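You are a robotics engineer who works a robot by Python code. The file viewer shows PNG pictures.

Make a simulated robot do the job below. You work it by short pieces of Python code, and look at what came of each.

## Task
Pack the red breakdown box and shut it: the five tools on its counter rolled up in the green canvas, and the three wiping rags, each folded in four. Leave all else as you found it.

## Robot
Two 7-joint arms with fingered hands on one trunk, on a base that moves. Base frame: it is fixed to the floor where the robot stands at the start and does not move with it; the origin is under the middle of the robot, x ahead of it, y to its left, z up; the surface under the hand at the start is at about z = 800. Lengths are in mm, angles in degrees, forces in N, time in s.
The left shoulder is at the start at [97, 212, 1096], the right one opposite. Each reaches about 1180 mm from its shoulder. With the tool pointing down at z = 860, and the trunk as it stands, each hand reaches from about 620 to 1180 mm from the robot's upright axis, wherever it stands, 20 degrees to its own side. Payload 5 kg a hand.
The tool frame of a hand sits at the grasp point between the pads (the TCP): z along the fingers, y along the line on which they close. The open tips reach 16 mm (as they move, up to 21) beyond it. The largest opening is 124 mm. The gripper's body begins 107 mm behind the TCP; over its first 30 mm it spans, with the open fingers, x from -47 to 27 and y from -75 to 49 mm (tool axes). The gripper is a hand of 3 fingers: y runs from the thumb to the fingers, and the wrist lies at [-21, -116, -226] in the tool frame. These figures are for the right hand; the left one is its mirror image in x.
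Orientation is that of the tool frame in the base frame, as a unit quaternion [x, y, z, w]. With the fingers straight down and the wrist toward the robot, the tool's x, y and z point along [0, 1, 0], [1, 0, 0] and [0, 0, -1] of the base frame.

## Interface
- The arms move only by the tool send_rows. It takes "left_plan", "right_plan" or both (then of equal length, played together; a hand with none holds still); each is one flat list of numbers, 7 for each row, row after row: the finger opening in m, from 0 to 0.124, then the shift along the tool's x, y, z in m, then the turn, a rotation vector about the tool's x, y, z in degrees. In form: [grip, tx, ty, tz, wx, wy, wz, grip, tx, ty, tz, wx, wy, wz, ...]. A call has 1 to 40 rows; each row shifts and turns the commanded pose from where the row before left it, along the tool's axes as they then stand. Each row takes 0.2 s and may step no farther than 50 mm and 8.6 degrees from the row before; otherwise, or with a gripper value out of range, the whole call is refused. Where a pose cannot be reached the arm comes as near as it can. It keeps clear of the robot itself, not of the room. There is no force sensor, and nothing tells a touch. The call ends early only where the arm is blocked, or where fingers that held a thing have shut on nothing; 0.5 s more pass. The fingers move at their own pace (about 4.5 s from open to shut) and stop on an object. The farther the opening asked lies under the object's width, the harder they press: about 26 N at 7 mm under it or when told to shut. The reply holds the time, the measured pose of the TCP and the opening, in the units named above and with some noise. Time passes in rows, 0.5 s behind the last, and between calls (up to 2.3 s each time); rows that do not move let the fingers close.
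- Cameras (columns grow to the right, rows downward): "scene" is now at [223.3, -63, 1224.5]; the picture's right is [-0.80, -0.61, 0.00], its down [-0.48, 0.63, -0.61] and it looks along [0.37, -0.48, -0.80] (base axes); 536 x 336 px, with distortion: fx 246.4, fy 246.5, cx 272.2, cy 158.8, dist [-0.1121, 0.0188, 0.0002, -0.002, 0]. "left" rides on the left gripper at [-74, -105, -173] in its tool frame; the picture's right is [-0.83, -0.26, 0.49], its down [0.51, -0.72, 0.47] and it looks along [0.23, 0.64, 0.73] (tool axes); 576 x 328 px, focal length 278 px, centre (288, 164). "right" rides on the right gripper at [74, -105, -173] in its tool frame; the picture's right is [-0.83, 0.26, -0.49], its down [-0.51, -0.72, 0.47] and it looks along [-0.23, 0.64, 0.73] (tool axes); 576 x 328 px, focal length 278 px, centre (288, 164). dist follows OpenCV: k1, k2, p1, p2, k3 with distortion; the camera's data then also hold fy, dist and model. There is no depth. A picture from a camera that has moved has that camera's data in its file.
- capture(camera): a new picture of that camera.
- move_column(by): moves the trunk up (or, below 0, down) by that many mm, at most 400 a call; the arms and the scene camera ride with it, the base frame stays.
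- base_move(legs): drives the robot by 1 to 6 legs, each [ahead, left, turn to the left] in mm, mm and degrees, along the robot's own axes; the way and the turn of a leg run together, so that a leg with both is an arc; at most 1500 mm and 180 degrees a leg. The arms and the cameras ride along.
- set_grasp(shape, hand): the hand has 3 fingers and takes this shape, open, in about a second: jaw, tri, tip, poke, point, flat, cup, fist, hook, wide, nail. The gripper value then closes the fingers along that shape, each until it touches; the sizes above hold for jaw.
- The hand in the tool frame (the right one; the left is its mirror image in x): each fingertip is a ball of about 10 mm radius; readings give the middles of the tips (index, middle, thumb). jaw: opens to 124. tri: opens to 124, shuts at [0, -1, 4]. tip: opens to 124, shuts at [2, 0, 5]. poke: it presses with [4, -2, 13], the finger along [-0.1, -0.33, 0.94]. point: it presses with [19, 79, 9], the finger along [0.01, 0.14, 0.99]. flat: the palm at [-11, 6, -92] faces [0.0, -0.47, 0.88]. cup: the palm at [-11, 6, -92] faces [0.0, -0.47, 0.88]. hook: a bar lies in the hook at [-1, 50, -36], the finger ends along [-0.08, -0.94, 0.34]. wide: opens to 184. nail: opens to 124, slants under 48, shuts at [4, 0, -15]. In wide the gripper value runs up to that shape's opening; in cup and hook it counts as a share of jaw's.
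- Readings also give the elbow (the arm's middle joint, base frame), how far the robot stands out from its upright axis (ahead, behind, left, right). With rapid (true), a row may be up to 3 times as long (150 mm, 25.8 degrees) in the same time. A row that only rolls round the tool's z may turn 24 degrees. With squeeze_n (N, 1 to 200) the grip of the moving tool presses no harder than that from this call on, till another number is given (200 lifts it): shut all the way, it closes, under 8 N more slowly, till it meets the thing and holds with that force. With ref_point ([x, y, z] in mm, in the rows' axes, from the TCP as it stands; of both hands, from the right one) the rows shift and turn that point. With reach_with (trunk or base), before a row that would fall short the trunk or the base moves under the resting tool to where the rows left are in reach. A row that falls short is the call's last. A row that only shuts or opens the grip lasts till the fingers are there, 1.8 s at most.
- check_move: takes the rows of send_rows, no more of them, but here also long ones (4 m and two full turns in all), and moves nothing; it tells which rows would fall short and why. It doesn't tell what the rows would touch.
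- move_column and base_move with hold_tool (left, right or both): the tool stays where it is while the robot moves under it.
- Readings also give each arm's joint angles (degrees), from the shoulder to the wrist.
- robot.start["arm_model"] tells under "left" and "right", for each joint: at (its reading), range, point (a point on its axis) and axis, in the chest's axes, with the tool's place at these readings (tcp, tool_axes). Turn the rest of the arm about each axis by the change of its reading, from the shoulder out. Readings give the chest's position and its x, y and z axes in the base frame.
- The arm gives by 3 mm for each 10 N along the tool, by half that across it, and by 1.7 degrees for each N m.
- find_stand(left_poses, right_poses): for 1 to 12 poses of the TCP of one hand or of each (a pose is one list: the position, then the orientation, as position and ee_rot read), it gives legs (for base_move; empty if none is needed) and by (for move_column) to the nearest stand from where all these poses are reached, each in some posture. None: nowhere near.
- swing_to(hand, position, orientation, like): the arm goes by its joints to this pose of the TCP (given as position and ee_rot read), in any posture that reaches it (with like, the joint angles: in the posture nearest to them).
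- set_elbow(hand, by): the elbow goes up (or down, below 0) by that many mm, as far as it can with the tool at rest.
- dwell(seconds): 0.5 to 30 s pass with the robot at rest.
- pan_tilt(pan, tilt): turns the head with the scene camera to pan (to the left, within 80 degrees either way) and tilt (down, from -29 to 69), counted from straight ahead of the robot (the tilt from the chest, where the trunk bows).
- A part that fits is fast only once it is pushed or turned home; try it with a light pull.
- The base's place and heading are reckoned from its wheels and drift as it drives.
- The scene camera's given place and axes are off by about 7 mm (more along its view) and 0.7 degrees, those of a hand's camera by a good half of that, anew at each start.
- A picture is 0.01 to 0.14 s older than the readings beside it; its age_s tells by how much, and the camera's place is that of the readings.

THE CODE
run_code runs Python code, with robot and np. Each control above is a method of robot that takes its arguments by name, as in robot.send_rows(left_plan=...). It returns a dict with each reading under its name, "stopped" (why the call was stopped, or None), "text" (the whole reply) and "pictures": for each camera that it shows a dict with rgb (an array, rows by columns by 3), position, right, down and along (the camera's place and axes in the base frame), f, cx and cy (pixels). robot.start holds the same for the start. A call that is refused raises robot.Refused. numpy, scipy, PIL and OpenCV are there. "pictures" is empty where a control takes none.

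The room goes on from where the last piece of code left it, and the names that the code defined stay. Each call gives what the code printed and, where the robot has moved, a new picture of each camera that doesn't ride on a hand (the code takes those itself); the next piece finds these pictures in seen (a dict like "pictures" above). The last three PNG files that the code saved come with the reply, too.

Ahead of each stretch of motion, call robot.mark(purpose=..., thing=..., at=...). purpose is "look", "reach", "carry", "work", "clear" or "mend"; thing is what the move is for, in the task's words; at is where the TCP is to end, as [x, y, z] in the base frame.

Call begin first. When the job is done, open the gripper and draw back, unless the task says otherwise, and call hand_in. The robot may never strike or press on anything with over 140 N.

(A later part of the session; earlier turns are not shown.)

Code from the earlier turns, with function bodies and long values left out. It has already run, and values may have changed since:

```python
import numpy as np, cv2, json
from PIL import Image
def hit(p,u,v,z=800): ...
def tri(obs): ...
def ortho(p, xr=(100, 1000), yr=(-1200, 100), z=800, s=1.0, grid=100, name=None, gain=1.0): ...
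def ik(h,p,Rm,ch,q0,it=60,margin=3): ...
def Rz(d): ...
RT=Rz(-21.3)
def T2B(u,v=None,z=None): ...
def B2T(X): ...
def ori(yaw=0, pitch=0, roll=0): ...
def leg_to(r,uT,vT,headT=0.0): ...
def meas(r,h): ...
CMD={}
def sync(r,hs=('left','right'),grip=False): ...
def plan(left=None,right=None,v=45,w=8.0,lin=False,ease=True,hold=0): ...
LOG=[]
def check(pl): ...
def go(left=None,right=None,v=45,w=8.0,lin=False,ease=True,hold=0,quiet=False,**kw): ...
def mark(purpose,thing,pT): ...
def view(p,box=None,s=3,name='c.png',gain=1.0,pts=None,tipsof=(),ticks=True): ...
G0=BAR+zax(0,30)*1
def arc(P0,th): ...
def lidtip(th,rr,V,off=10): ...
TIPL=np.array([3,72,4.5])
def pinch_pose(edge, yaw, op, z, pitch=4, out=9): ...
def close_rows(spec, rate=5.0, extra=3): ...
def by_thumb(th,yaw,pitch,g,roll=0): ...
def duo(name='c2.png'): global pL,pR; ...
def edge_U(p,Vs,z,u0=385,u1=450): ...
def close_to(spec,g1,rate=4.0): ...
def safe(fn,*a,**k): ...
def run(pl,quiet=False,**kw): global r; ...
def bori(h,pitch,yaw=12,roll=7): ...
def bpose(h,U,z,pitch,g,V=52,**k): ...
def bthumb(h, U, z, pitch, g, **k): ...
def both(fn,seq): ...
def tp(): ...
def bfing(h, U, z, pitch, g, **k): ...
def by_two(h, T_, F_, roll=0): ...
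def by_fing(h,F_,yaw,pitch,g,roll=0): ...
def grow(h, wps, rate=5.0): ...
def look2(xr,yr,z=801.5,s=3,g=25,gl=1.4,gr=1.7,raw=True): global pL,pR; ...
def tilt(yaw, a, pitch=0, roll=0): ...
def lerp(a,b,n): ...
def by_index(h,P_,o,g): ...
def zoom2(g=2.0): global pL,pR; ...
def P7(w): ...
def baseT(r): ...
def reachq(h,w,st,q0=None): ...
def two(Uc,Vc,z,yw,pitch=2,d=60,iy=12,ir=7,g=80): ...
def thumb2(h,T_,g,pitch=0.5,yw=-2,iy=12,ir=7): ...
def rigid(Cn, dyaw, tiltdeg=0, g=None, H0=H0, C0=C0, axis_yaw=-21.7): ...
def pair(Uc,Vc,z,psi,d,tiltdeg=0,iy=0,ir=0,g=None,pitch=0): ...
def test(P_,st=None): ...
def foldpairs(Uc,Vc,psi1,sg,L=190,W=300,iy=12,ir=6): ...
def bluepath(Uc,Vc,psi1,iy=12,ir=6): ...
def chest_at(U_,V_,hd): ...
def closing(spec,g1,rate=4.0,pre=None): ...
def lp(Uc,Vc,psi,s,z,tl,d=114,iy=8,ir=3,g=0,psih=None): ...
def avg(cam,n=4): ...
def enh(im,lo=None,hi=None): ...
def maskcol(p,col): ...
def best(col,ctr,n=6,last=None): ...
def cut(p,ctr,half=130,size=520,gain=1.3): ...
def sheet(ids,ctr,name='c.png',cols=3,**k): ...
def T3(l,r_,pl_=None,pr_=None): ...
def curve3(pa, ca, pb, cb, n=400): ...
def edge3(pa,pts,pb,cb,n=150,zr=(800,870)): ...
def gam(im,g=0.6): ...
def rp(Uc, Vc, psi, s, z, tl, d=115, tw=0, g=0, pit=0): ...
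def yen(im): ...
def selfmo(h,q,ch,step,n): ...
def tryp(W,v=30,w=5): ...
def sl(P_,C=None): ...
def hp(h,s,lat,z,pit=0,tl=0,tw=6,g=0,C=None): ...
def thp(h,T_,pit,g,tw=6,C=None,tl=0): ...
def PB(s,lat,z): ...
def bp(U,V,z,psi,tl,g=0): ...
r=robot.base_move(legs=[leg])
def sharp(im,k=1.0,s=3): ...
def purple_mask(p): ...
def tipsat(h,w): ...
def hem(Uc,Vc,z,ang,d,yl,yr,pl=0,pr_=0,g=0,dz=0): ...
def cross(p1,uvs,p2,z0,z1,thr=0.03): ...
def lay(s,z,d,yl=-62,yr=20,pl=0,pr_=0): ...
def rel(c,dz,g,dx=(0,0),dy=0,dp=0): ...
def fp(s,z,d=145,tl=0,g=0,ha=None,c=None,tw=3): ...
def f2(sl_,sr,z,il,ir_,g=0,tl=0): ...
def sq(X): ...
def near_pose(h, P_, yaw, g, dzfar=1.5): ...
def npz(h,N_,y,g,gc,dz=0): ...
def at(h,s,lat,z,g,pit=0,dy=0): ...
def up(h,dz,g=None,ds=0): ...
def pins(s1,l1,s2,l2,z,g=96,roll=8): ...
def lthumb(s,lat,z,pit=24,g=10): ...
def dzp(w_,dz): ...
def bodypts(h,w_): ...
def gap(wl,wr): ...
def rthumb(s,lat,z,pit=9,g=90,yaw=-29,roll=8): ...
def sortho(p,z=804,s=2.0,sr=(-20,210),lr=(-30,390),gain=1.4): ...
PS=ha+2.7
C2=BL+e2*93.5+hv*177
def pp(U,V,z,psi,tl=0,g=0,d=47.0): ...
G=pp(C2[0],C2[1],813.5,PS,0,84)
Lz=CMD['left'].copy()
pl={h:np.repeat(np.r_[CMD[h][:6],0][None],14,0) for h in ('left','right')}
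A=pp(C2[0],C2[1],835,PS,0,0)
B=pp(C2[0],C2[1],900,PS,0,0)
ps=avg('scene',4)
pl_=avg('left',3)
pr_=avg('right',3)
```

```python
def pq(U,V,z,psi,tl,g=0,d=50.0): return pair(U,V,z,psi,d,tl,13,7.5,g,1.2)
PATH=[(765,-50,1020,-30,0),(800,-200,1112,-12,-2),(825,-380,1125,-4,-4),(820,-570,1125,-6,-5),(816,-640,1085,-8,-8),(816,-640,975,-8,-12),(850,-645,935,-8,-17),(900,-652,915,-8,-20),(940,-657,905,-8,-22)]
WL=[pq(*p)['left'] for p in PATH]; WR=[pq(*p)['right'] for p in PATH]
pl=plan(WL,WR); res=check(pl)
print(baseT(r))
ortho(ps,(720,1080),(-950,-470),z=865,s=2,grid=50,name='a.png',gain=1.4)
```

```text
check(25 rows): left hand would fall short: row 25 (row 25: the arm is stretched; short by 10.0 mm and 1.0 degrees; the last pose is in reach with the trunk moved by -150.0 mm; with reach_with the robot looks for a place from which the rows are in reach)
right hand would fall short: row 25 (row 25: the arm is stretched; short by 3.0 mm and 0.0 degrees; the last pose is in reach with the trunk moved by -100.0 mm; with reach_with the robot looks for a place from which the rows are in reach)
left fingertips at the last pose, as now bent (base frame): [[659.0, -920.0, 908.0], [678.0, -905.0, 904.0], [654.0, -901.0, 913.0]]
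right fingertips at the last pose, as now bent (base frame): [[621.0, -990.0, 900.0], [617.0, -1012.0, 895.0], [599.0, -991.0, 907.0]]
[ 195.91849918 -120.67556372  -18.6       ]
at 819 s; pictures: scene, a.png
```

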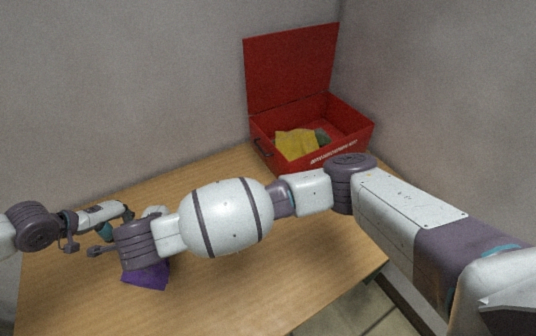

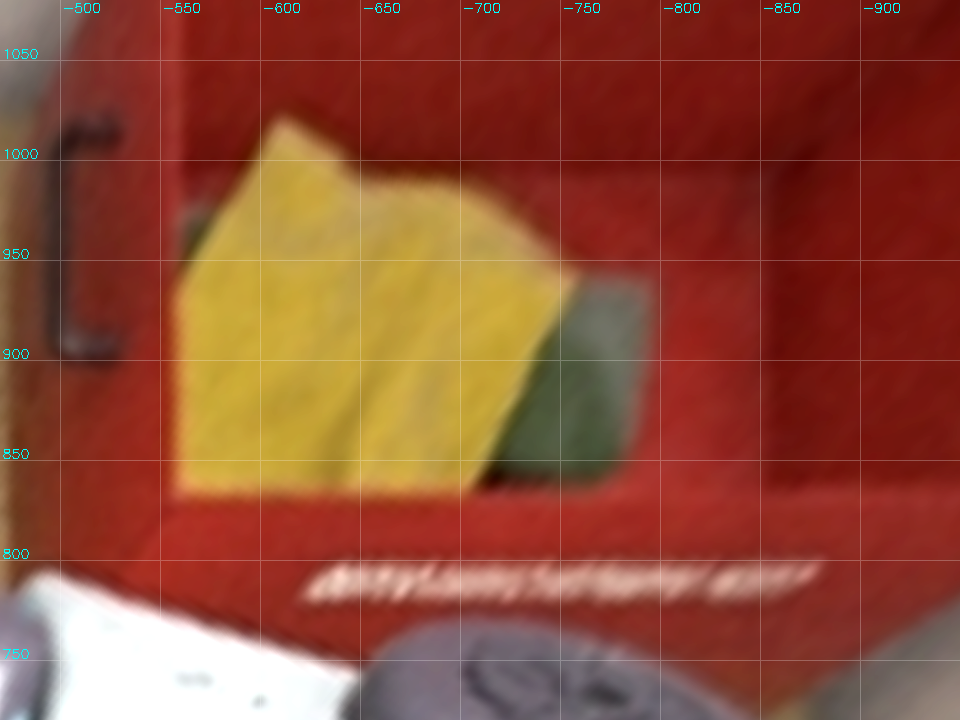

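```python
for i,L in enumerate(LOG[:22]):
    try:
        print(i,L['t'],baseT(L).round(0),'chz',round(L['chest position'][2]),'| L',meas(L,'left').round(0).tolist(),'| R',meas(L,'right').round(0).tolist(),np.round(L['right_joint angles']).astype(int).tolist(),B2T(L['right_elbow']).round(0).tolist(),L['left_shape'],L['right_shape'])
    except Exception as e: print(i,e)
print(TIPL)
```

```text
0 19.0 [ -45. -140.    3.] chz 1271 | L [613.0, 233.0, 1006.0, 21.0, -0.0, -0.0, 124.0] | R [773.0, -702.0, 1039.0, 0.0, 30.0, -0.0, 33.0] [82, 84, -64, 99, 43, -23, 47] [130.0, -815.0, 1232.0] jaw jaw
1 20.3 [ -45. -140.    3.] chz 1271 | L [613.0, 233.0, 1006.0, 21.0, -0.0, -0.0, 124.0] | R [794.0, -702.0, 1003.0, -0.0, 30.0, -0.0, 33.0] [80, 81, -64, 95, 38, -21, 50] [152.0, -809.0, 1212.0] jaw jaw
2 22.9 [ -45. -140.    3.] chz 1271 | L [613.0, 233.0, 1006.0, 21.0, -0.0, -0.0, 124.0] | R [794.0, -702.0, 1002.0, 0.0, 30.0, -0.0, 10.0] [79, 81, -64, 94, 39, -21, 50] [153.0, -808.0, 1212.0] jaw jaw
3 24.8 [ -45. -140.    3.] chz 1271 | L [613.0, 233.0, 1006.0, 21.0, 0.0, -0.0, 124.0] | R [821.0, -702.0, 1087.0, 0.0, 23.0, 0.0, 9.0] [94, 77, -66, 90, 64, -36, 24] [191.0, -798.0, 1226.0] jaw jaw
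4 27.3 [ -45. -140.    3.] chz 1271 | L [612.0, 233.0, 1006.0, 21.0, 0.0, -0.0, 124.0] | R [952.0, -700.0, 1207.0, 0.0, 10.0, 0.0, 10.0] [115, 50, -64, 49, 74, -62, -2] [379.0, -678.0, 1276.0] jaw jaw
5 29.4 [ -45. -140.    3.] chz 1271 | L [613.0, 233.0, 1006.0, 21.0, -0.0, -0.0, 124.0] | R [952.0, -702.0, 1205.0, 0.0, 10.0, -0.0, 19.0] [115, 50, -64, 49, 74, -62, -2] [378.0, -679.0, 1275.0] jaw jaw
6 34.5 [ -45. -140.    3.] chz 1270 | L [868.0, -517.0, 1109.0, -28.0, 42.0, 0.0, 122.0] | R [953.0, -702.0, 1206.0, 0.0, 10.0, -0.0, 18.0] [115, 50, -64, 49, 74, -62, -2] [380.0, -677.0, 1276.0] jaw jaw
7 37.2 [ -45. -140.    3.] chz 1271 | L [871.0, -515.0, 1109.0, -28.0, 42.0, 0.0, 118.0] | R [781.0, -760.0, 1261.0, -10.0, 25.0, -0.0, 40.0] [105, 80, -60, 91, 63, -53, 27] [168.0, -807.0, 1261.0] jaw jaw
8 39.3 [ -45. -140.    3.] chz 1272 | L [986.0, -518.0, 1144.0, -29.0, 49.0, 0.0, 122.0] | R [778.0, -760.0, 1262.0, -10.0, 25.0, -0.0, 40.0] [105, 80, -60, 91, 63, -53, 27] [168.0, -807.0, 1262.0] jaw jaw
9 40.9 [ -45. -140.    3.] chz 1272 | L [967.0, -507.0, 1141.0, -29.0, 48.0, 0.0, 123.0] | R [780.0, -760.0, 1261.0, -10.0, 25.0, -0.0, 40.0] [105, 80, -60, 91, 63, -53, 27] [168.0, -807.0, 1262.0] jaw jaw
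10 45.6 [ -45. -140.    3.] chz 1271 | L [957.0, 14.0, 876.0, -2.0, -0.0, 0.0, 41.0] | R [522.0, -860.0, 881.0, -92.0, 15.0, -0.0, 40.0] [81, 86, -78, 105, 36, -96, 122] [115.0, -818.0, 1231.0] jaw jaw
11 46.8 [ -45. -140.    3.] chz 1271 | L [958.0, 11.0, 821.0, -3.0, -0.0, -0.0, 41.0] | R [529.0, -867.0, 823.0, -91.0, 8.0, -0.0, 40.0] [78, 85, -79, 99, 40, -86, 121] [123.0, -816.0, 1220.0] jaw jaw
12 48.7 [ -45. -140.    3.] chz 1271 | L [958.0, 12.0, 822.0, -3.0, -0.0, -0.0, 12.0] | R [529.0, -867.0, 823.0, -91.0, 8.0, -0.0, 18.0] [78, 85, -79, 99, 40, -86, 121] [123.0, -816.0, 1220.0] jaw jaw
13 50.2 [ -45. -140.    3.] chz 1271 | L [905.0, 8.0, 886.0, -1.0, 0.0, 0.0, 0.0] | R [532.0, -813.0, 916.0, -80.0, 7.0, -0.0, 0.0] [82, 90, -74, 112, 41, -89, 112] [87.0, -824.0, 1253.0] jaw jaw
14 52.7 [ -45. -140.    3.] chz 1270 | L [954.0, 10.0, 816.0, -2.0, -0.0, -0.0, 39.0] | R [527.0, -868.0, 816.0, -93.0, 4.0, 0.0, 39.0] [76, 85, -77, 98, 44, -83, 120] [119.0, -817.0, 1222.0] jaw jaw
15 53.5 [ -45. -140.    3.] chz 1271 | L [953.0, 10.0, 815.0, -2.0, -0.0, -0.0, 42.0] | R [526.0, -868.0, 815.0, -93.0, 4.0, 0.0, 39.0] [76, 85, -77, 98, 44, -83, 121] [119.0, -817.0, 1221.0] jaw jaw
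16 54.2 [ -45. -140.    3.] chz 1271 | L [954.0, 10.0, 814.0, -2.0, -0.0, -0.0, 26.0] | R [527.0, -868.0, 815.0, -93.0, 4.0, 0.0, 21.0] [76, 85, -76, 98, 44, -83, 120] [119.0, -817.0, 1221.0] jaw jaw
17 54.9 [ -45. -140.    3.] chz 1271 | L [954.0, 10.0, 814.0, -2.0, -0.0, -0.0, 21.0] | R [527.0, -868.0, 814.0, -93.0, 4.0, 0.0, 18.0] [76, 85, -77, 98, 44, -83, 121] [120.0, -816.0, 1221.0] jaw jaw
18 56.4 [ -45. -140.    3.] chz 1271 | L [949.0, 11.0, 851.0, -2.0, -0.0, 0.0, 20.0] | R [527.0, -861.0, 853.0, -91.0, 4.0, 0.0, 17.0] [77, 87, -74, 101, 45, -86, 118] [106.0, -821.0, 1235.0] jaw jaw
19 60.3 [ -45. -140.    3.] chz 1271 | L [559.0, -3.0, 819.0, 0.0, -0.0, -0.0, 20.0] | R [536.0, -379.0, 925.0, -5.0, 22.0, 0.0, 16.0] [76, 74, -79, 144, 2, -76, 90] [185.0, -791.0, 1165.0] jaw jaw
20 62.0 [ -45. -140.    3.] chz 1271 | L [559.0, -3.0, 818.0, 0.0, -0.0, -0.0, 29.0] | R [536.0, -379.0, 925.0, -5.0, 22.0, 0.0, 16.0] [76, 74, -79, 144, 2, -76, 90] [185.0, -791.0, 1165.0] jaw jaw
21 65.0 [ -45. -140.    3.] chz 1270 | L [825.0, -34.0, 882.0, 2.0, -0.0, 0.0, 33.0] | R [536.0, -379.0, 926.0, -5.0, 22.0, 0.0, 16.0] [76, 74, -79, 144, 2, -76, 90] [185.0, -791.0, 1165.0] jaw jaw
[ 3.  72.   4.5]
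at 819 s; pictures: none, as the robot has not moved
```

```python
def qq(h,w,st):
    q,ep,er,pts=ik(h,T2B(np.array(w[:3],float)),RT@ori(*w[3:6]),chest_at(*st),r[h+'_joint angles'])
    return q.round(0).astype(int).tolist(),round(ep),round(er),B2T(pts[3]).round(0).tolist()
for st in [(196,-200,-18.6),(196,-220,-18.6)]:
    print(st)
    for p in [(816,-640,1085,-8,-8),(816,-640,975,-8,-12),(940,-657,905,-8,-22),(975,-660,915,-8,-22),(975,-660,925,-8,-12)]:
        P_=pq(*p); print(p,qq('left',P_['left'],st),qq('right',P_['right'],st))
    for th in (90,50):
        e=lidtip(th,275,-540,0); print('L',th,e.round(0),qq('left',[*e,-10,40,0,30],st))
    for th in (50,25,0):
        e=arc(G0,th); print('R',th,e.round(0),qq('right',[*e,0,30-0.33*th,0,30],st))
```

```text
(196, -200, -18.6)
(816, -640, 1085, -8, -8) ([91, 15, -86, 89, 55, -75, 78], 0, 0, [742.0, -63.0, 1312.0]) ([90, 56, -85, 92, 86, -57, 16], 0, 0, [293.0, -853.0, 1334.0])
(816, -640, 975, -8, -12) ([83, 14, -88, 84, 53, -69, 76], 0, 0, [729.0, -69.0, 1252.0]) ([86, 52, -92, 86, 87, -51, 13], 0, 0, [316.0, -841.0, 1305.0])
(940, -657, 905, -8, -22) ([83, 2, -90, 43, 76, -59, 46], 0, 0, [700.0, -171.0, 1246.0]) ([82, 27, -86, 41, 97, -62, -9], 0, 0, [481.0, -711.0, 1251.0])
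(975, -660, 915, -8, -22) ([84, -4, -89, 29, 81, -59, 36], 0, 0, [683.0, -215.0, 1255.0]) ([83, 17, -83, 22, 99, -65, -19], 0, 0, [531.0, -645.0, 1257.0])
(975, -660, 925, -8, -12) ([84, 3, -90, 47, 65, -55, 52], 0, 0, [707.0, -157.0, 1251.0]) ([83, 29, -87, 45, 98, -53, -9], 0, 0, [471.0, -725.0, 1260.0])
L 90 [1048. -540. 1241.] ([89, 18, -81, 84, 5, -76, 81], 0, 0, [743.0, -44.0, 1305.0])
L 50 [ 871. -540. 1177.] ([81, 17, -83, 105, -3, -97, 85], 0, 0, [729.0, -45.0, 1239.0])
R 50 [ 913. -702. 1183.] ([96, 53, -86, 92, 66, -45, 29], 0, 0, [321.0, -844.0, 1363.0])
R 25 [ 834. -702. 1106.] ([93, 64, -95, 106, 42, -32, 51], 0, 0, [231.0, -871.0, 1347.0])
R 0 [ 794. -702. 1002.] ([80, 67, -96, 108, -3, -24, 87], 0, 0, [196.0, -872.0, 1298.0])
(196, -220, -18.6)
(816, -640, 1085, -8, -8) ([91, 18, -86, 92, 55, -75, 78], 0, 0, [744.0, -63.0, 1313.0]) ([90, 55, -85, 94, 84, -57, 19], 0, 0, [298.0, -871.0, 1333.0])
(816, -640, 975, -8, -12) ([83, 17, -89, 87, 53, -69, 77], 0, 0, [732.0, -68.0, 1253.0]) ([86, 52, -92, 88, 85, -51, 16], 0, 0, [320.0, -859.0, 1304.0])
(940, -657, 905, -8, -22) ([83, 5, -91, 47, 76, -59, 48], 0, 0, [710.0, -165.0, 1247.0]) ([82, 27, -86, 44, 96, -62, -6], 0, 0, [478.0, -734.0, 1251.0])
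(975, -660, 915, -8, -22) ([84, 0, -90, 36, 80, -59, 39], 0, 0, [699.0, -201.0, 1255.0]) ([83, 19, -83, 29, 97, -64, -14], 0, 0, [521.0, -680.0, 1255.0])
(975, -660, 925, -8, -12) ([84, 6, -90, 51, 65, -55, 53], 0, 0, [715.0, -153.0, 1251.0]) ([83, 29, -87, 48, 96, -52, -6], 0, 0, [469.0, -747.0, 1261.0])
L 90 [1048. -540. 1241.] ([89, 20, -81, 87, 6, -76, 81], 0, 0, [744.0, -44.0, 1304.0])
L 50 [ 871. -540. 1177.] ([81, 19, -83, 108, -3, -97, 85], 0, 0, [730.0, -45.0, 1238.0])
R 50 [ 913. -702. 1183.] ([96, 52, -86, 94, 64, -46, 32], 0, 0, [327.0, -861.0, 1361.0])
R 25 [ 834. -702. 1106.] ([92, 63, -95, 108, 40, -34, 54], 0, 0, [238.0, -890.0, 1343.0])
R 0 [ 794. -702. 1002.] ([80, 66, -97, 110, -3, -27, 88], 0, 0, [202.0, -891.0, 1297.0])
at 819 s; pictures: none, as the robot has not moved
```

```python
A=pq(C2[0],C2[1],975,PS,0,0,49); B=pq(772,-70,1075,-27,-1,0,50)
pl=plan([A['left'],B['left']],[A['right'],B['right']],v=[22,30],w=4)
res=check(pl)
if 'every row' in res['text']:
    mark('carry','purple wiping rag',B['right'])
    run(pl)
    ps=avg('scene',4); pl_=avg('left',3); pr_=avg('right',3)
    view(ps,(40,100,280,336),4,'a.png',1.3)
    view(pl_,None,2,'b.png',1.3,tipsof=())
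    view(pr_,None,2,'c.png',1.5,tipsof=())
```

```text
check(9 rows): every row is in reach
left fingertips at the last pose, as now bent (base frame): [[725.0, -320.0, 1076.0], [749.0, -313.0, 1075.0], [725.0, -299.0, 1076.0]]
right fingertips at the last pose, as now bent (base frame): [[666.0, -374.0, 1071.0], [656.0, -395.0, 1069.0], [645.0, -368.0, 1071.0]]
left at [794.5, -24.3, 1079.3, -39.6, 0.5, -7.6, 0.0] err [-0.2, 1.2, 0.3, 0.4, 0.3, -0.1] q [91, 80, -93, 127, 68, -47, 37] elb [533.0, 479.0, 1357.0]
right at [749.4, -112.7, 1074.7, -13.9, 0.4, 7.5, 0.0] err [0.1, 1.9, -0.3, 0.1, 0.2, 0.1] q [78, 16, -81, 119, 36, -96, 91] elb [520.0, -557.0, 1213.0]
at 823 s; pictures: scene, a.png, b.png, c.png
```

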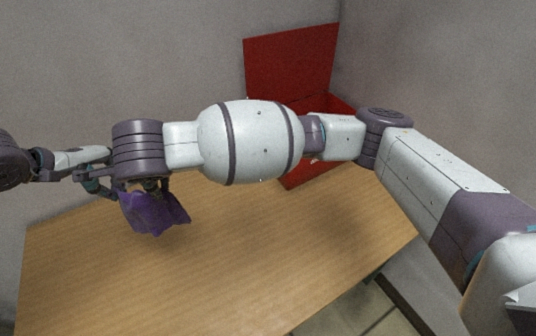

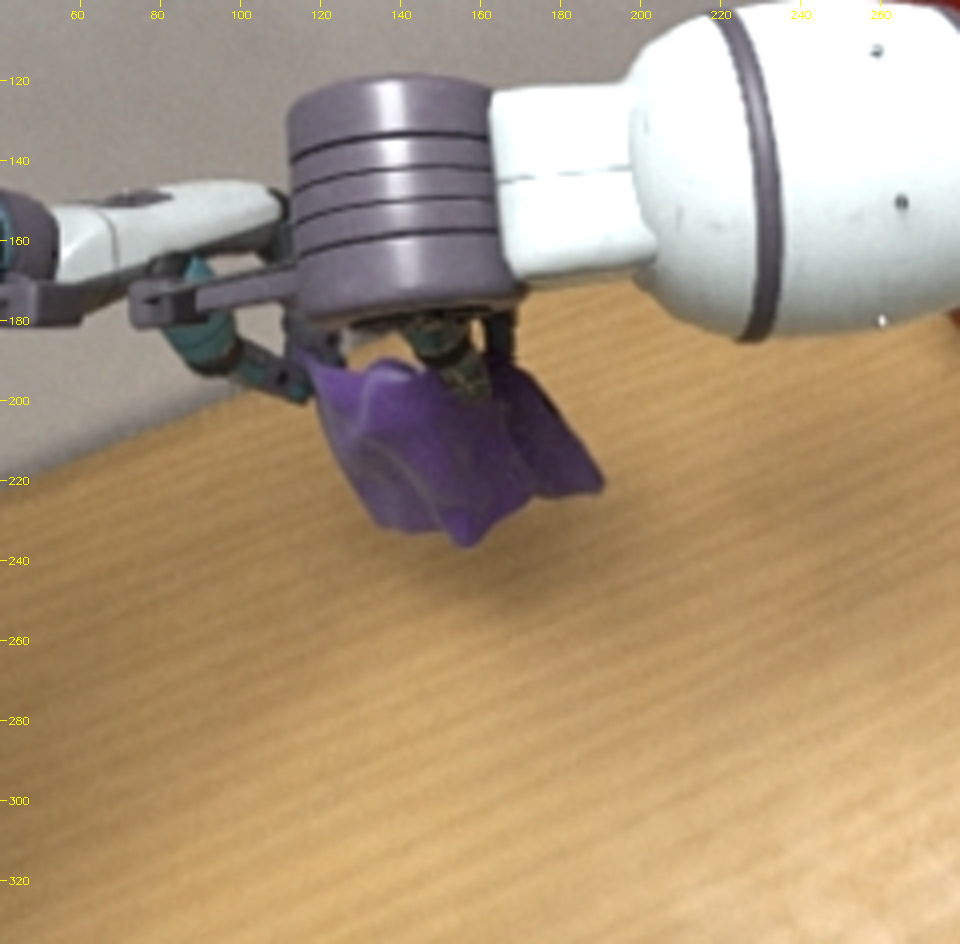

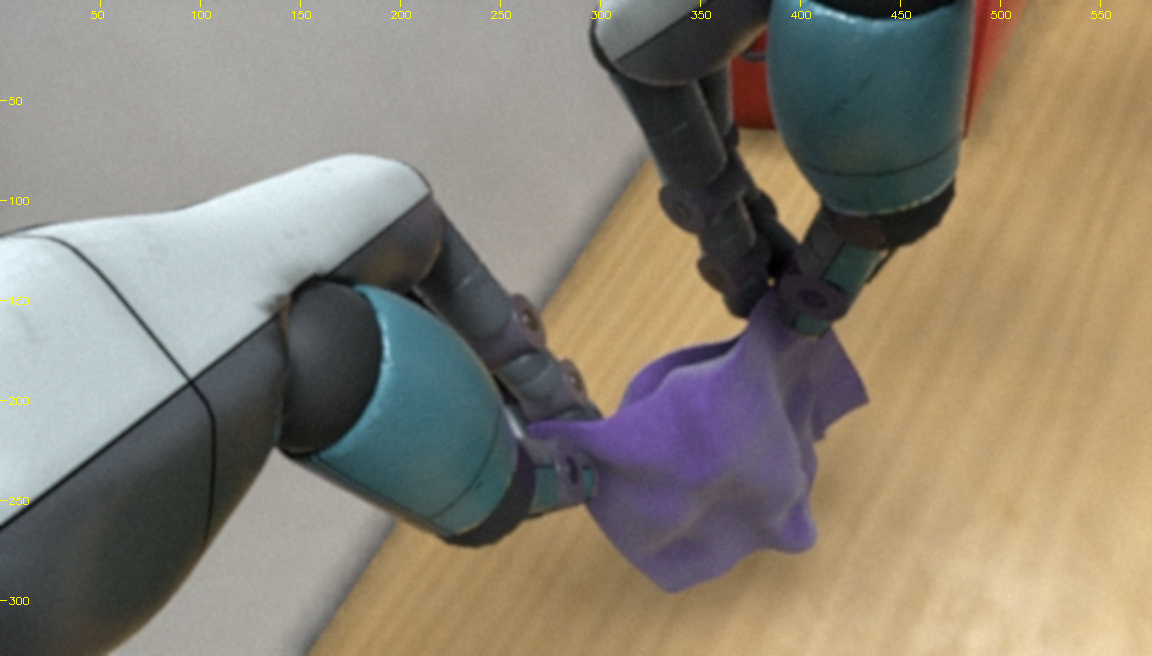

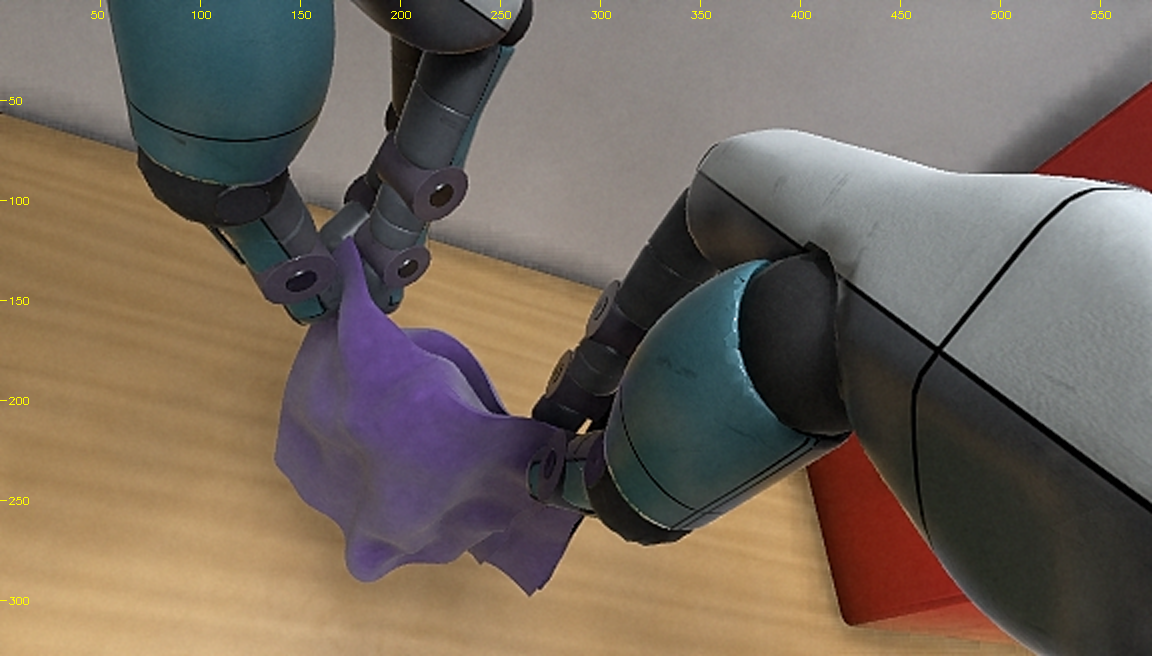

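```python
def t3(a,b,c):
    obs=[(p,uv) for p,uv in ((ps,a),(pl_,b),(pr_,c)) if uv is not None]
    return tri(*obs) if False else tri(obs)
view(pl_,(250,130,450,310),5,'b.png',1.4)
view(pr_,(120,110,320,310),5,'c.png',1.9)
view(ps,(100,175,205,245),9,'a.png',1.6)
```

```text
at 823 s; pictures: b.png, c.png, a.png
```

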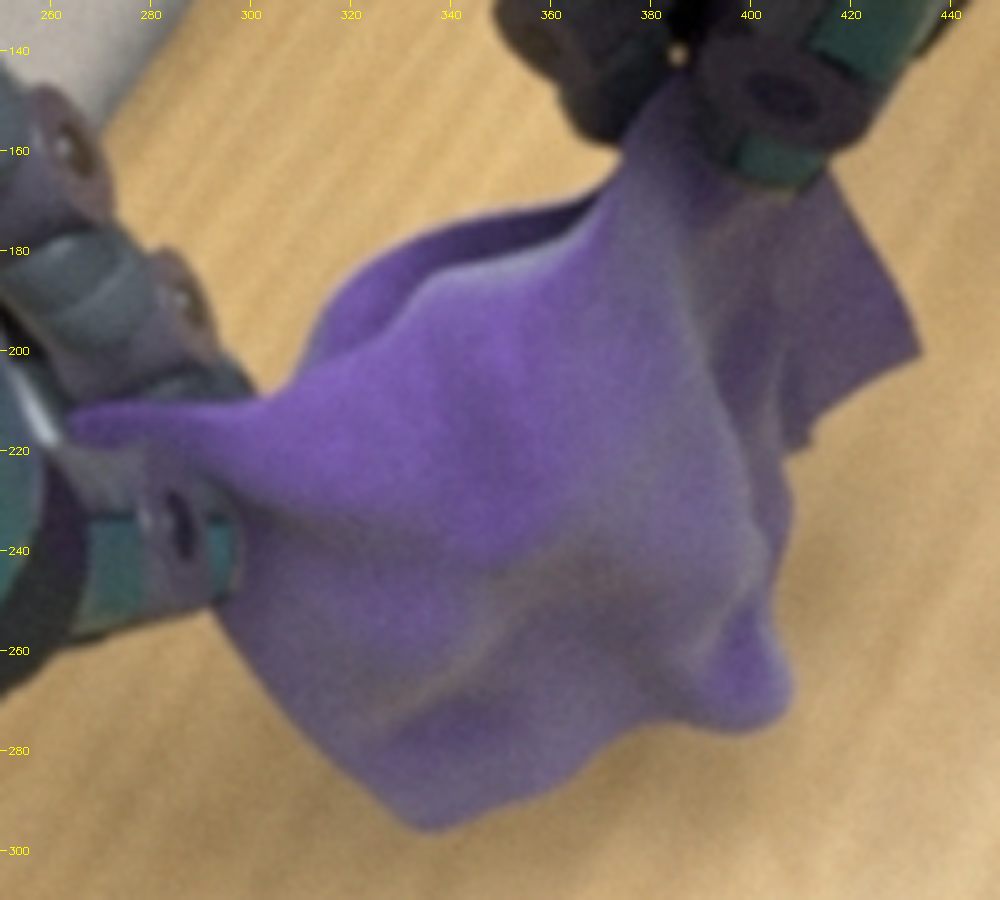

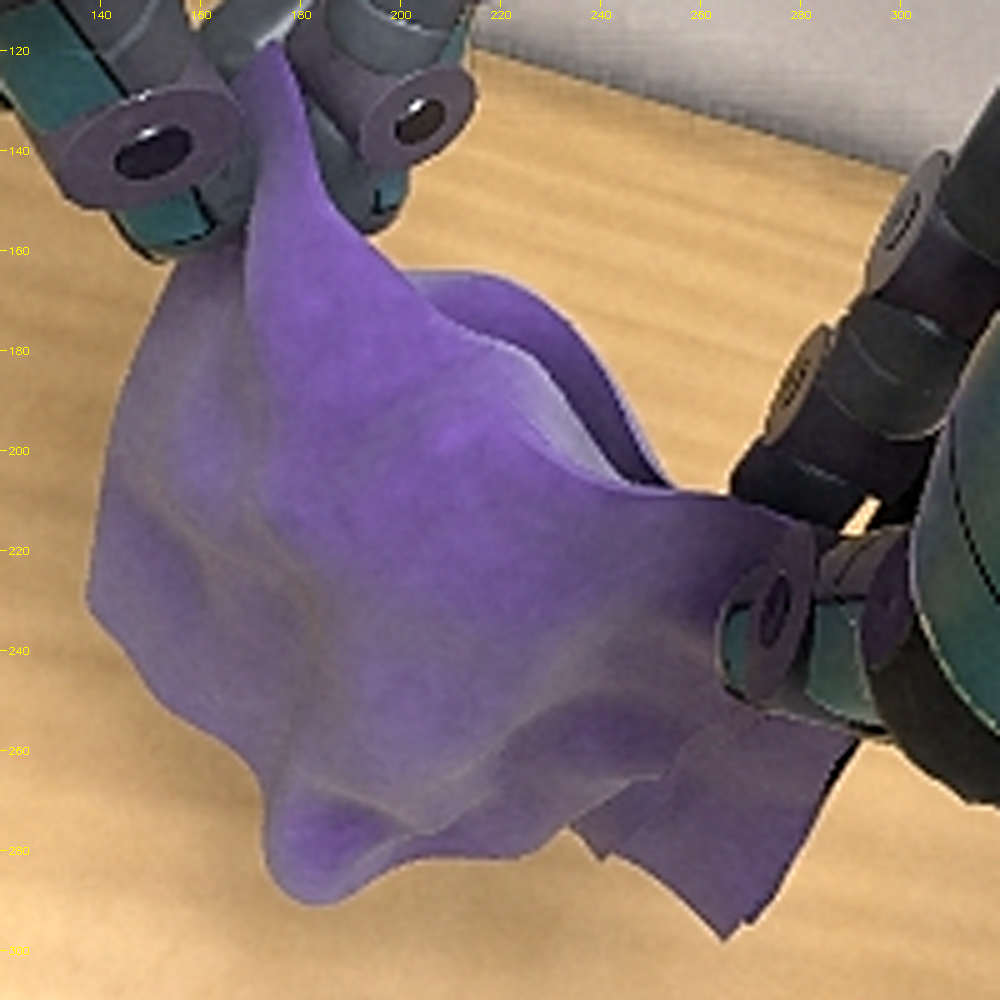

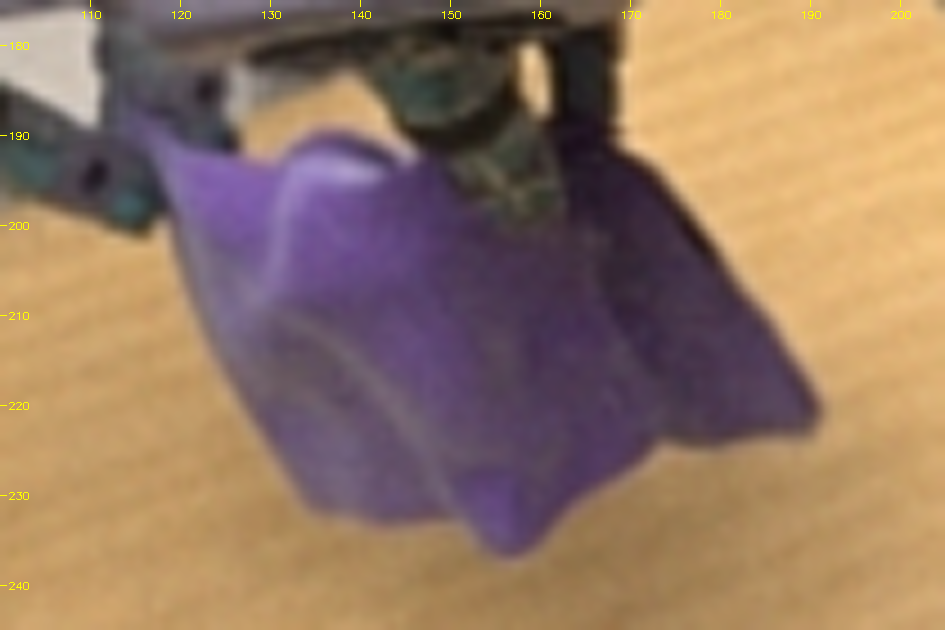

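```python
cen=(CMD['left'][:3]+CMD['right'][:3])/2; Rp=Rz(-27)
def rel(X): return (Rp.T@(X-cen)).round(0)
for n,(a,b,c) in dict(A=((191,221),(434,201),(265,297)),B=((135,231),(336,295),(137.5,230)),C=((156.5,236.5),(403,274),(182,290)),D=((174,224),(412,219),(240.5,282))).items():
    X,e=tri([(ps,*a),(pl_,*b),(pr_,*c)]); X2,e2_=tri([(pl_,*b),(pr_,*c)]); print(n,rel(X),e,rel(X2),e2_)
```

```text
A [  -5.  -94. -149.] [5.2, 0.7, 4.5] [ -11.  -89. -136.] [1.5, 1.5]
B [ -28.   60. -146.] [2.5, 2.7, 4.8] [ -36.   56. -120.] [3.1, 3.1]
C [ -51.  -13. -138.] [0.9, 2.5, 3.1] [ -48.  -13. -157.] [2.5, 2.5]
D [ -16.  -57. -131.] [1.7, 2.8, 1.8] [ -12.  -59. -141.] [2.1, 2.1]
at 823 s; pictures: none, as the robot has not moved
```

```python
leg=leg_to(r,194,-192,-18.6); print(leg)
tgt=CMD['right'][:3]+np.array([-2,-71,0])
mark('carry','purple wiping rag',tgt)
r=robot.base_move(legs=[leg]); print(r['stopped'],baseT(r))
for h in ('left','right'): print(h,meas(r,h).round(1),CMD[h].round(1))
```

```text
[20.93130001420966, -68.21097074336808, -7.105427357601002e-15]
None [ 194.44514791 -189.29829491  -18.7       ]
left [ 793.3  -96.4 1079.4  -39.7    0.5   -7.6    0. ] [ 794.7  -25.4 1079.   -40.     0.2   -7.5    0. ]
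right [ 748.6 -184.4 1074.6  -14.    -0.     7.5    0. ] [ 749.3 -114.6 1075.   -14.     0.2    7.5    0. ]
at 825 s; pictures: scene
```

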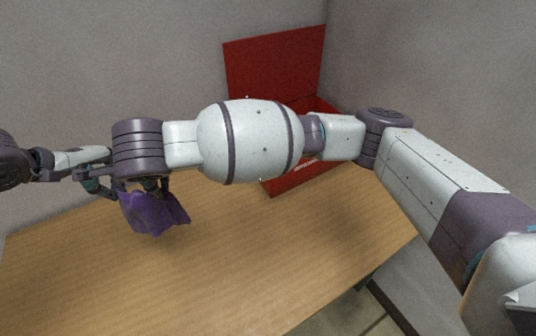

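```python
CMD['left'][:2]=[793.4,-95.6]; CMD['right'][:2]=[748.2,-184.6]; CMD['left'][3]-=0.1; CMD['right'][3]-=0.1
PATH=[(800,-290,1120,-15,-2),(820,-460,1130,-7,-4),(822,-600,1127,-6,-5),(822,-648,1095,-6,-6),(822,-650,1030,-6,-8)]
pl=plan([pq(*p)['left'] for p in PATH],[pq(*p)['right'] for p in PATH],v=[32,36,32,22,20],w=4,hold=2)
res=check(pl)
if 'every row' in res['text']:
    mark('carry','purple wiping rag',pq(*PATH[-1])['right'])
    run(pl)
    ps=avg('scene',4); pl_=avg('left',3); pr_=avg('right',3)
    view(ps,(170,40,390,220),4,'a.png',1.4)
    view(pl_,None,2,'b.png',1.3,tipsof=())
    view(pr_,None,2,'c.png',1.5,tipsof=())
```

```text
check(24 rows): every row is in reach
left fingertips at the last pose, as now bent (base frame): [[553.0, -871.0, 1034.0], [572.0, -855.0, 1031.0], [547.0, -852.0, 1035.0]]
right fingertips at the last pose, as now bent (base frame): [[515.0, -941.0, 1025.0], [513.0, -964.0, 1022.0], [493.0, -942.0, 1028.0]]
left at [831.2, -600.2, 1037.2, -17.6, -6.3, -9.1, 0.0] err [4.0, 0.1, 3.2, 0.4, 0.4, -0.1] q [90, 13, -92, 85, 54, -70, 82] elb [735.0, -76.0, 1305.0]
right at [818.1, -698.3, 1028.7, 6.1, -6.8, 9.3, 0.0] err [1.4, 1.4, -1.3, 0.0, -0.1, 0.3] q [74, 52, -68, 86, 81, -60, 8] elb [298.0, -827.0, 1258.0]
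at 831 s; pictures: scene, a.png, b.png, c.png
```

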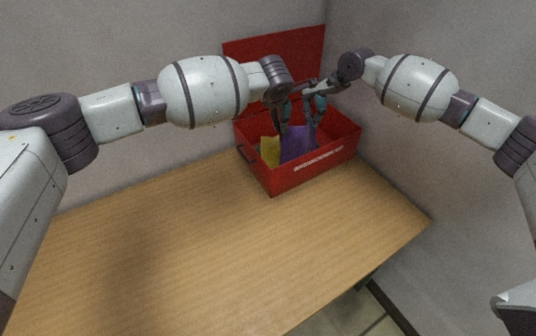

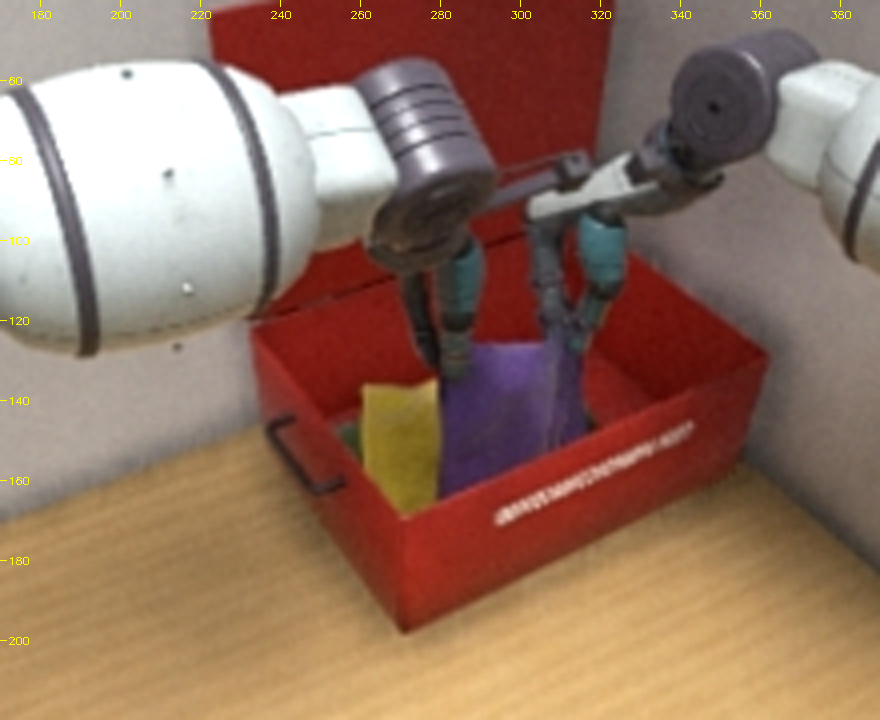

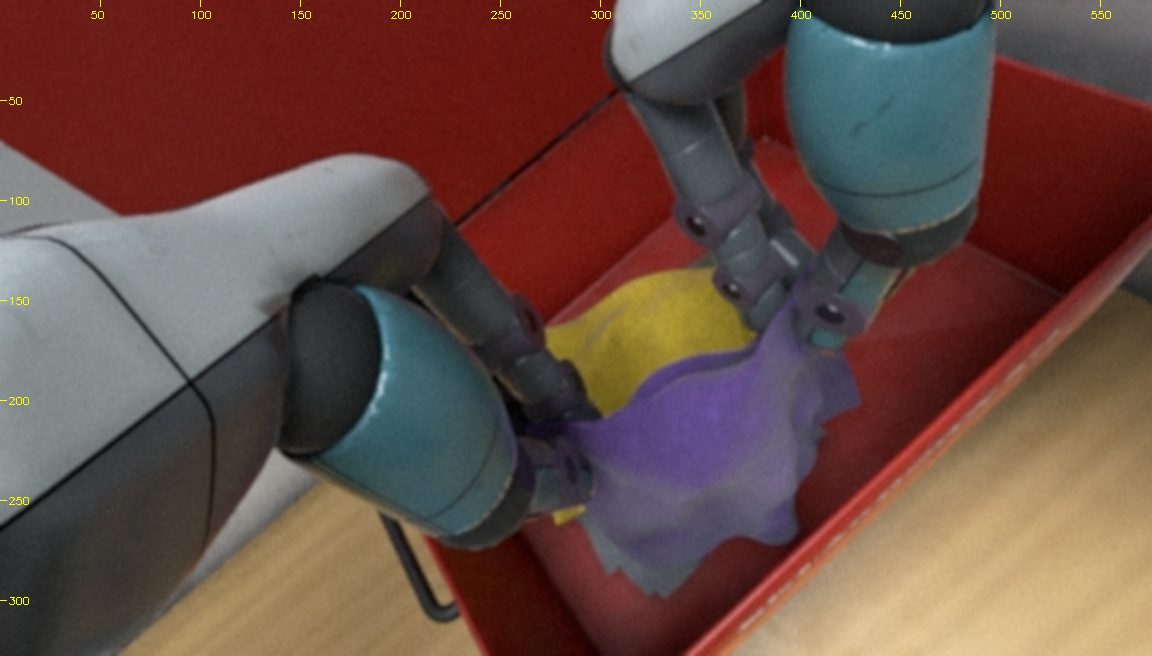

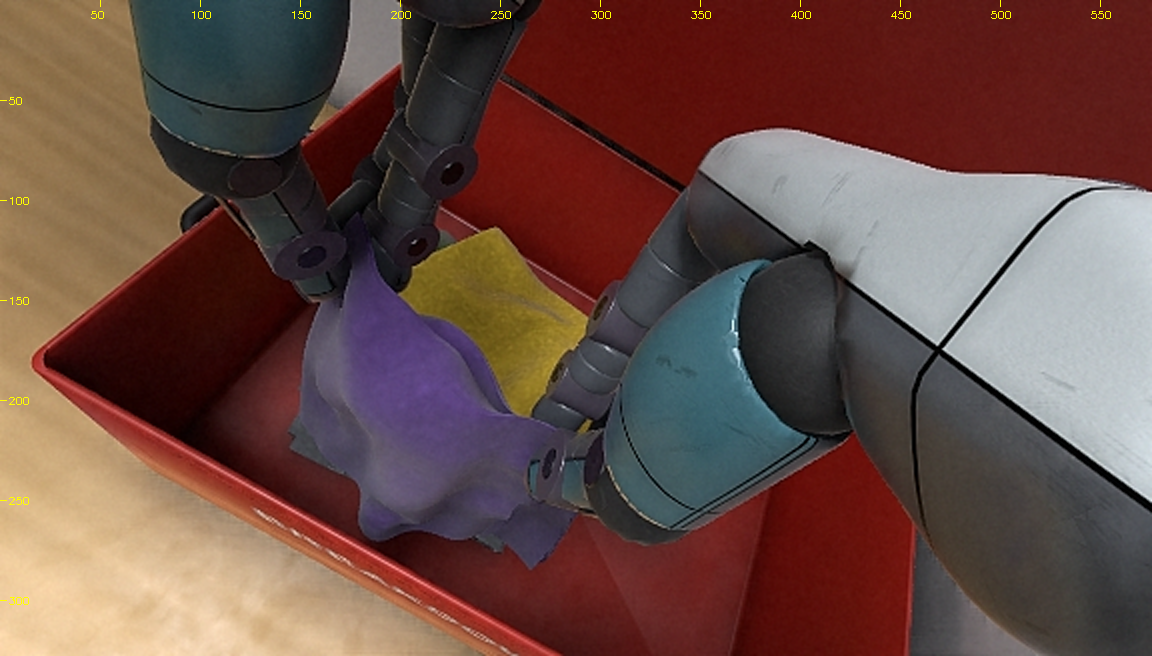

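```python
print('rim FL',tri([(ps,271,169),(pr_,17.5,180)]))
print('yellow far-left',tri([(ps,261,136),(pr_,248,114)]))
for n,(b,c) in dict(A=((428,200),(266,284)),C=((393,270),(188,270)),D=((411,217),(247,273))).items():
    print(n,tri([(pl_,*b),(pr_,*c)]))
view(pl_,(250,110,450,310),5,'b.png',1.6,pts=np.array([[757,-503,963],[757,-916,963],[1040,-916,963]]))
view(pr_,(120,100,320,300),5,'c.png',2.0)
print(hit(pr_,17.5,180,963),hit(pr_,457,265,963) )
```

```text
rim FL (array([ 756.66907592, -505.20863651,  963.55793221]), [0.7, 0.7])
yellow far-left (array([ 993.57504585, -598.02409512,  887.88948323]), [0.6, 0.6])
A (array([ 792.65283602, -726.66874173,  918.97635489]), [0.4, 0.4])
C (array([ 770.1220593 , -650.7576733 ,  895.12899172]), [0.3, 0.3])
D (array([ 796.28748629, -706.57417909,  897.16829378]), [0.2, 0.2])
[ 757.32984889 -504.30038807  963.        ] [ 905.31303634 -909.69155082  963.        ]
at 831 s; pictures: b.png, c.png
```

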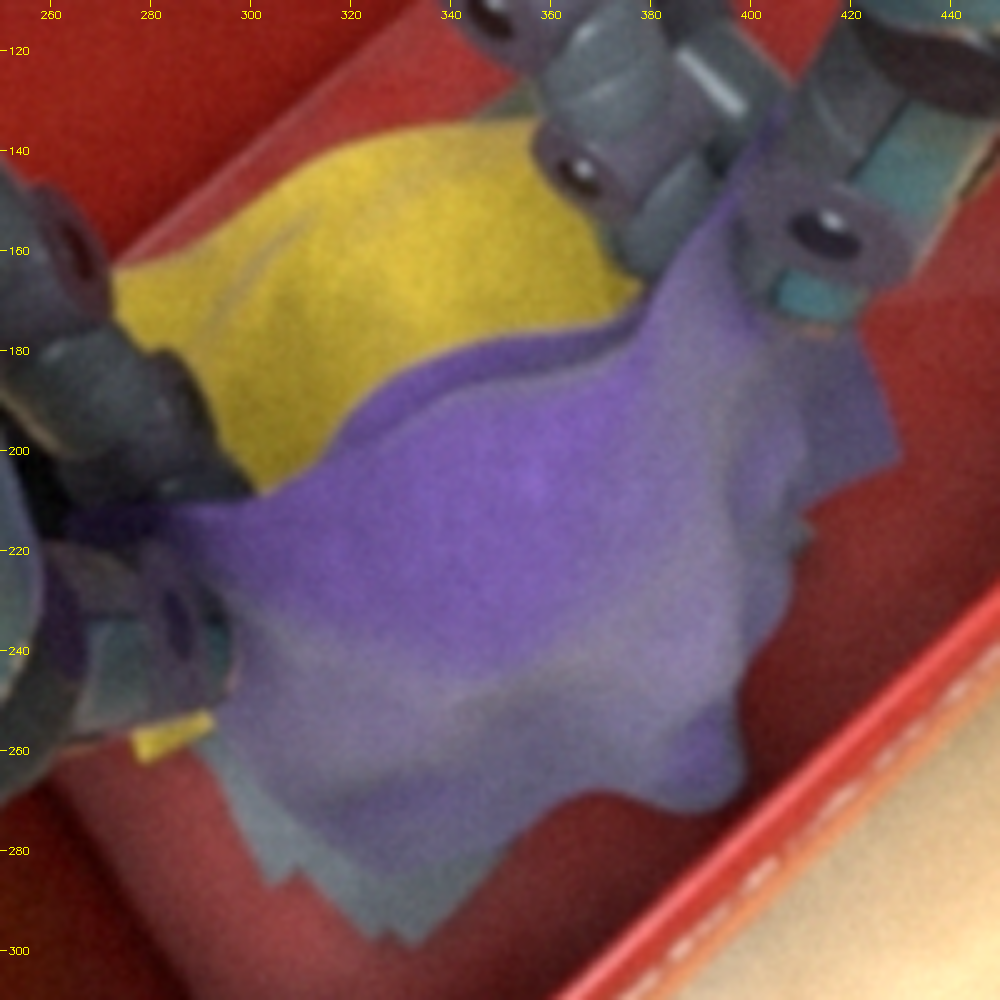

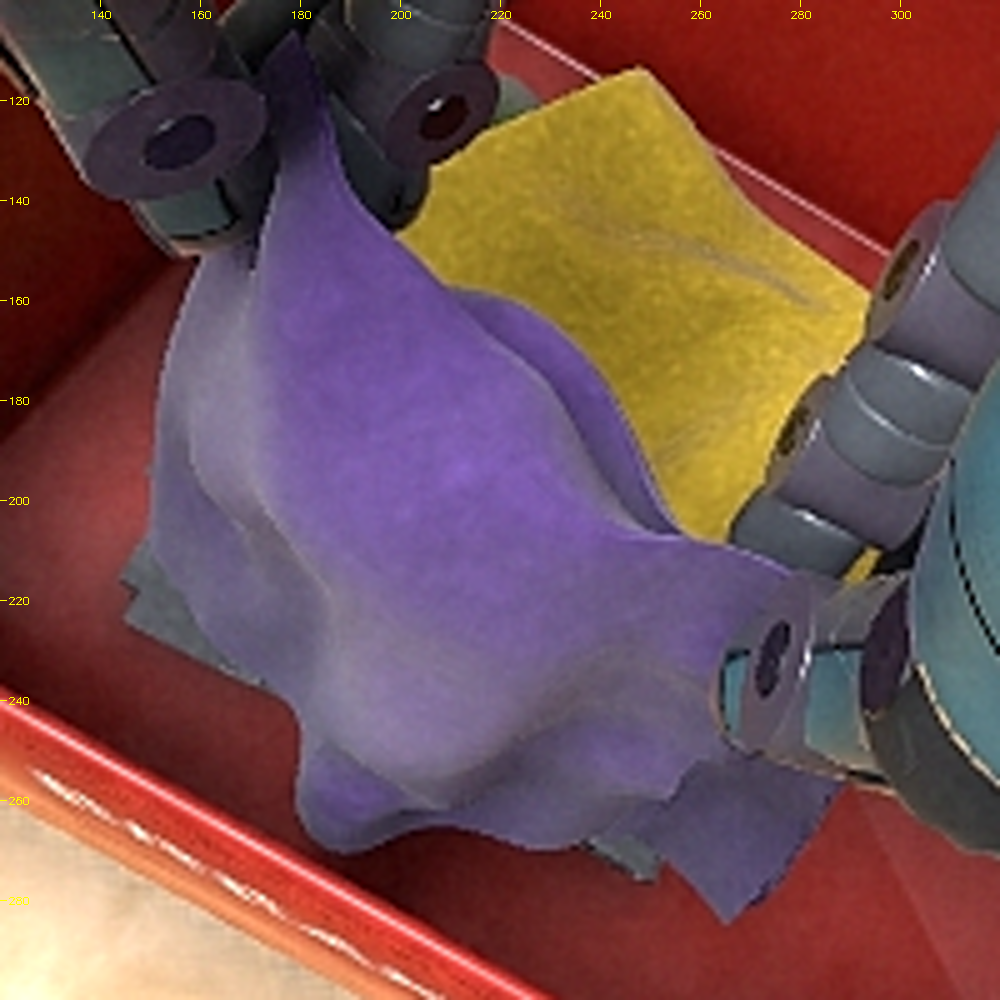

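```python
sync(r)
PATH=[(842,-650,988,-6,-10),(850,-650,962,-6,-12),(872,-652,945,-6,-13)]
pl=plan([pq(*p)['left'] for p in PATH],[pq(*p)['right'] for p in PATH],v=[18,13,12],w=4)
res=check(pl)
if 'every row' in res['text']:
    mark('carry','purple wiping rag',pq(938,-655,903,-6,-16)['right'])
    run(pl)
    pl_=avg('left',3); pr_=avg('right',3)
    view(pl_,None,2,'b.png',1.5,tipsof=())
    view(pr_,None,2,'c.png',1.8,tipsof=())
```

```text
check(9 rows): every row is in reach
left fingertips at the last pose, as now bent (base frame): [[594.0, -889.0, 945.0], [613.0, -874.0, 942.0], [589.0, -870.0, 948.0]]
right fingertips at the last pose, as now bent (base frame): [[559.0, -962.0, 941.0], [555.0, -985.0, 938.0], [537.0, -963.0, 945.0]]
left at [877.1, -602.4, 948.8, -17.3, -11.6, -10.0, 0.0] err [-0.1, -0.2, -0.2, -0.1, 0.1, -0.0] q [84, 10, -92, 70, 58, -62, 72] elb [721.0, -99.0, 1260.0]
right at [867.5, -701.5, 945.9, 5.5, -11.6, 9.8, 0.0] err [0.7, 0.2, 0.9, 0.3, 0.0, -0.2] q [73, 42, -71, 70, 82, -60, 0] elb [365.0, -785.0, 1228.0]
at 833 s; pictures: scene, b.png, c.png
```

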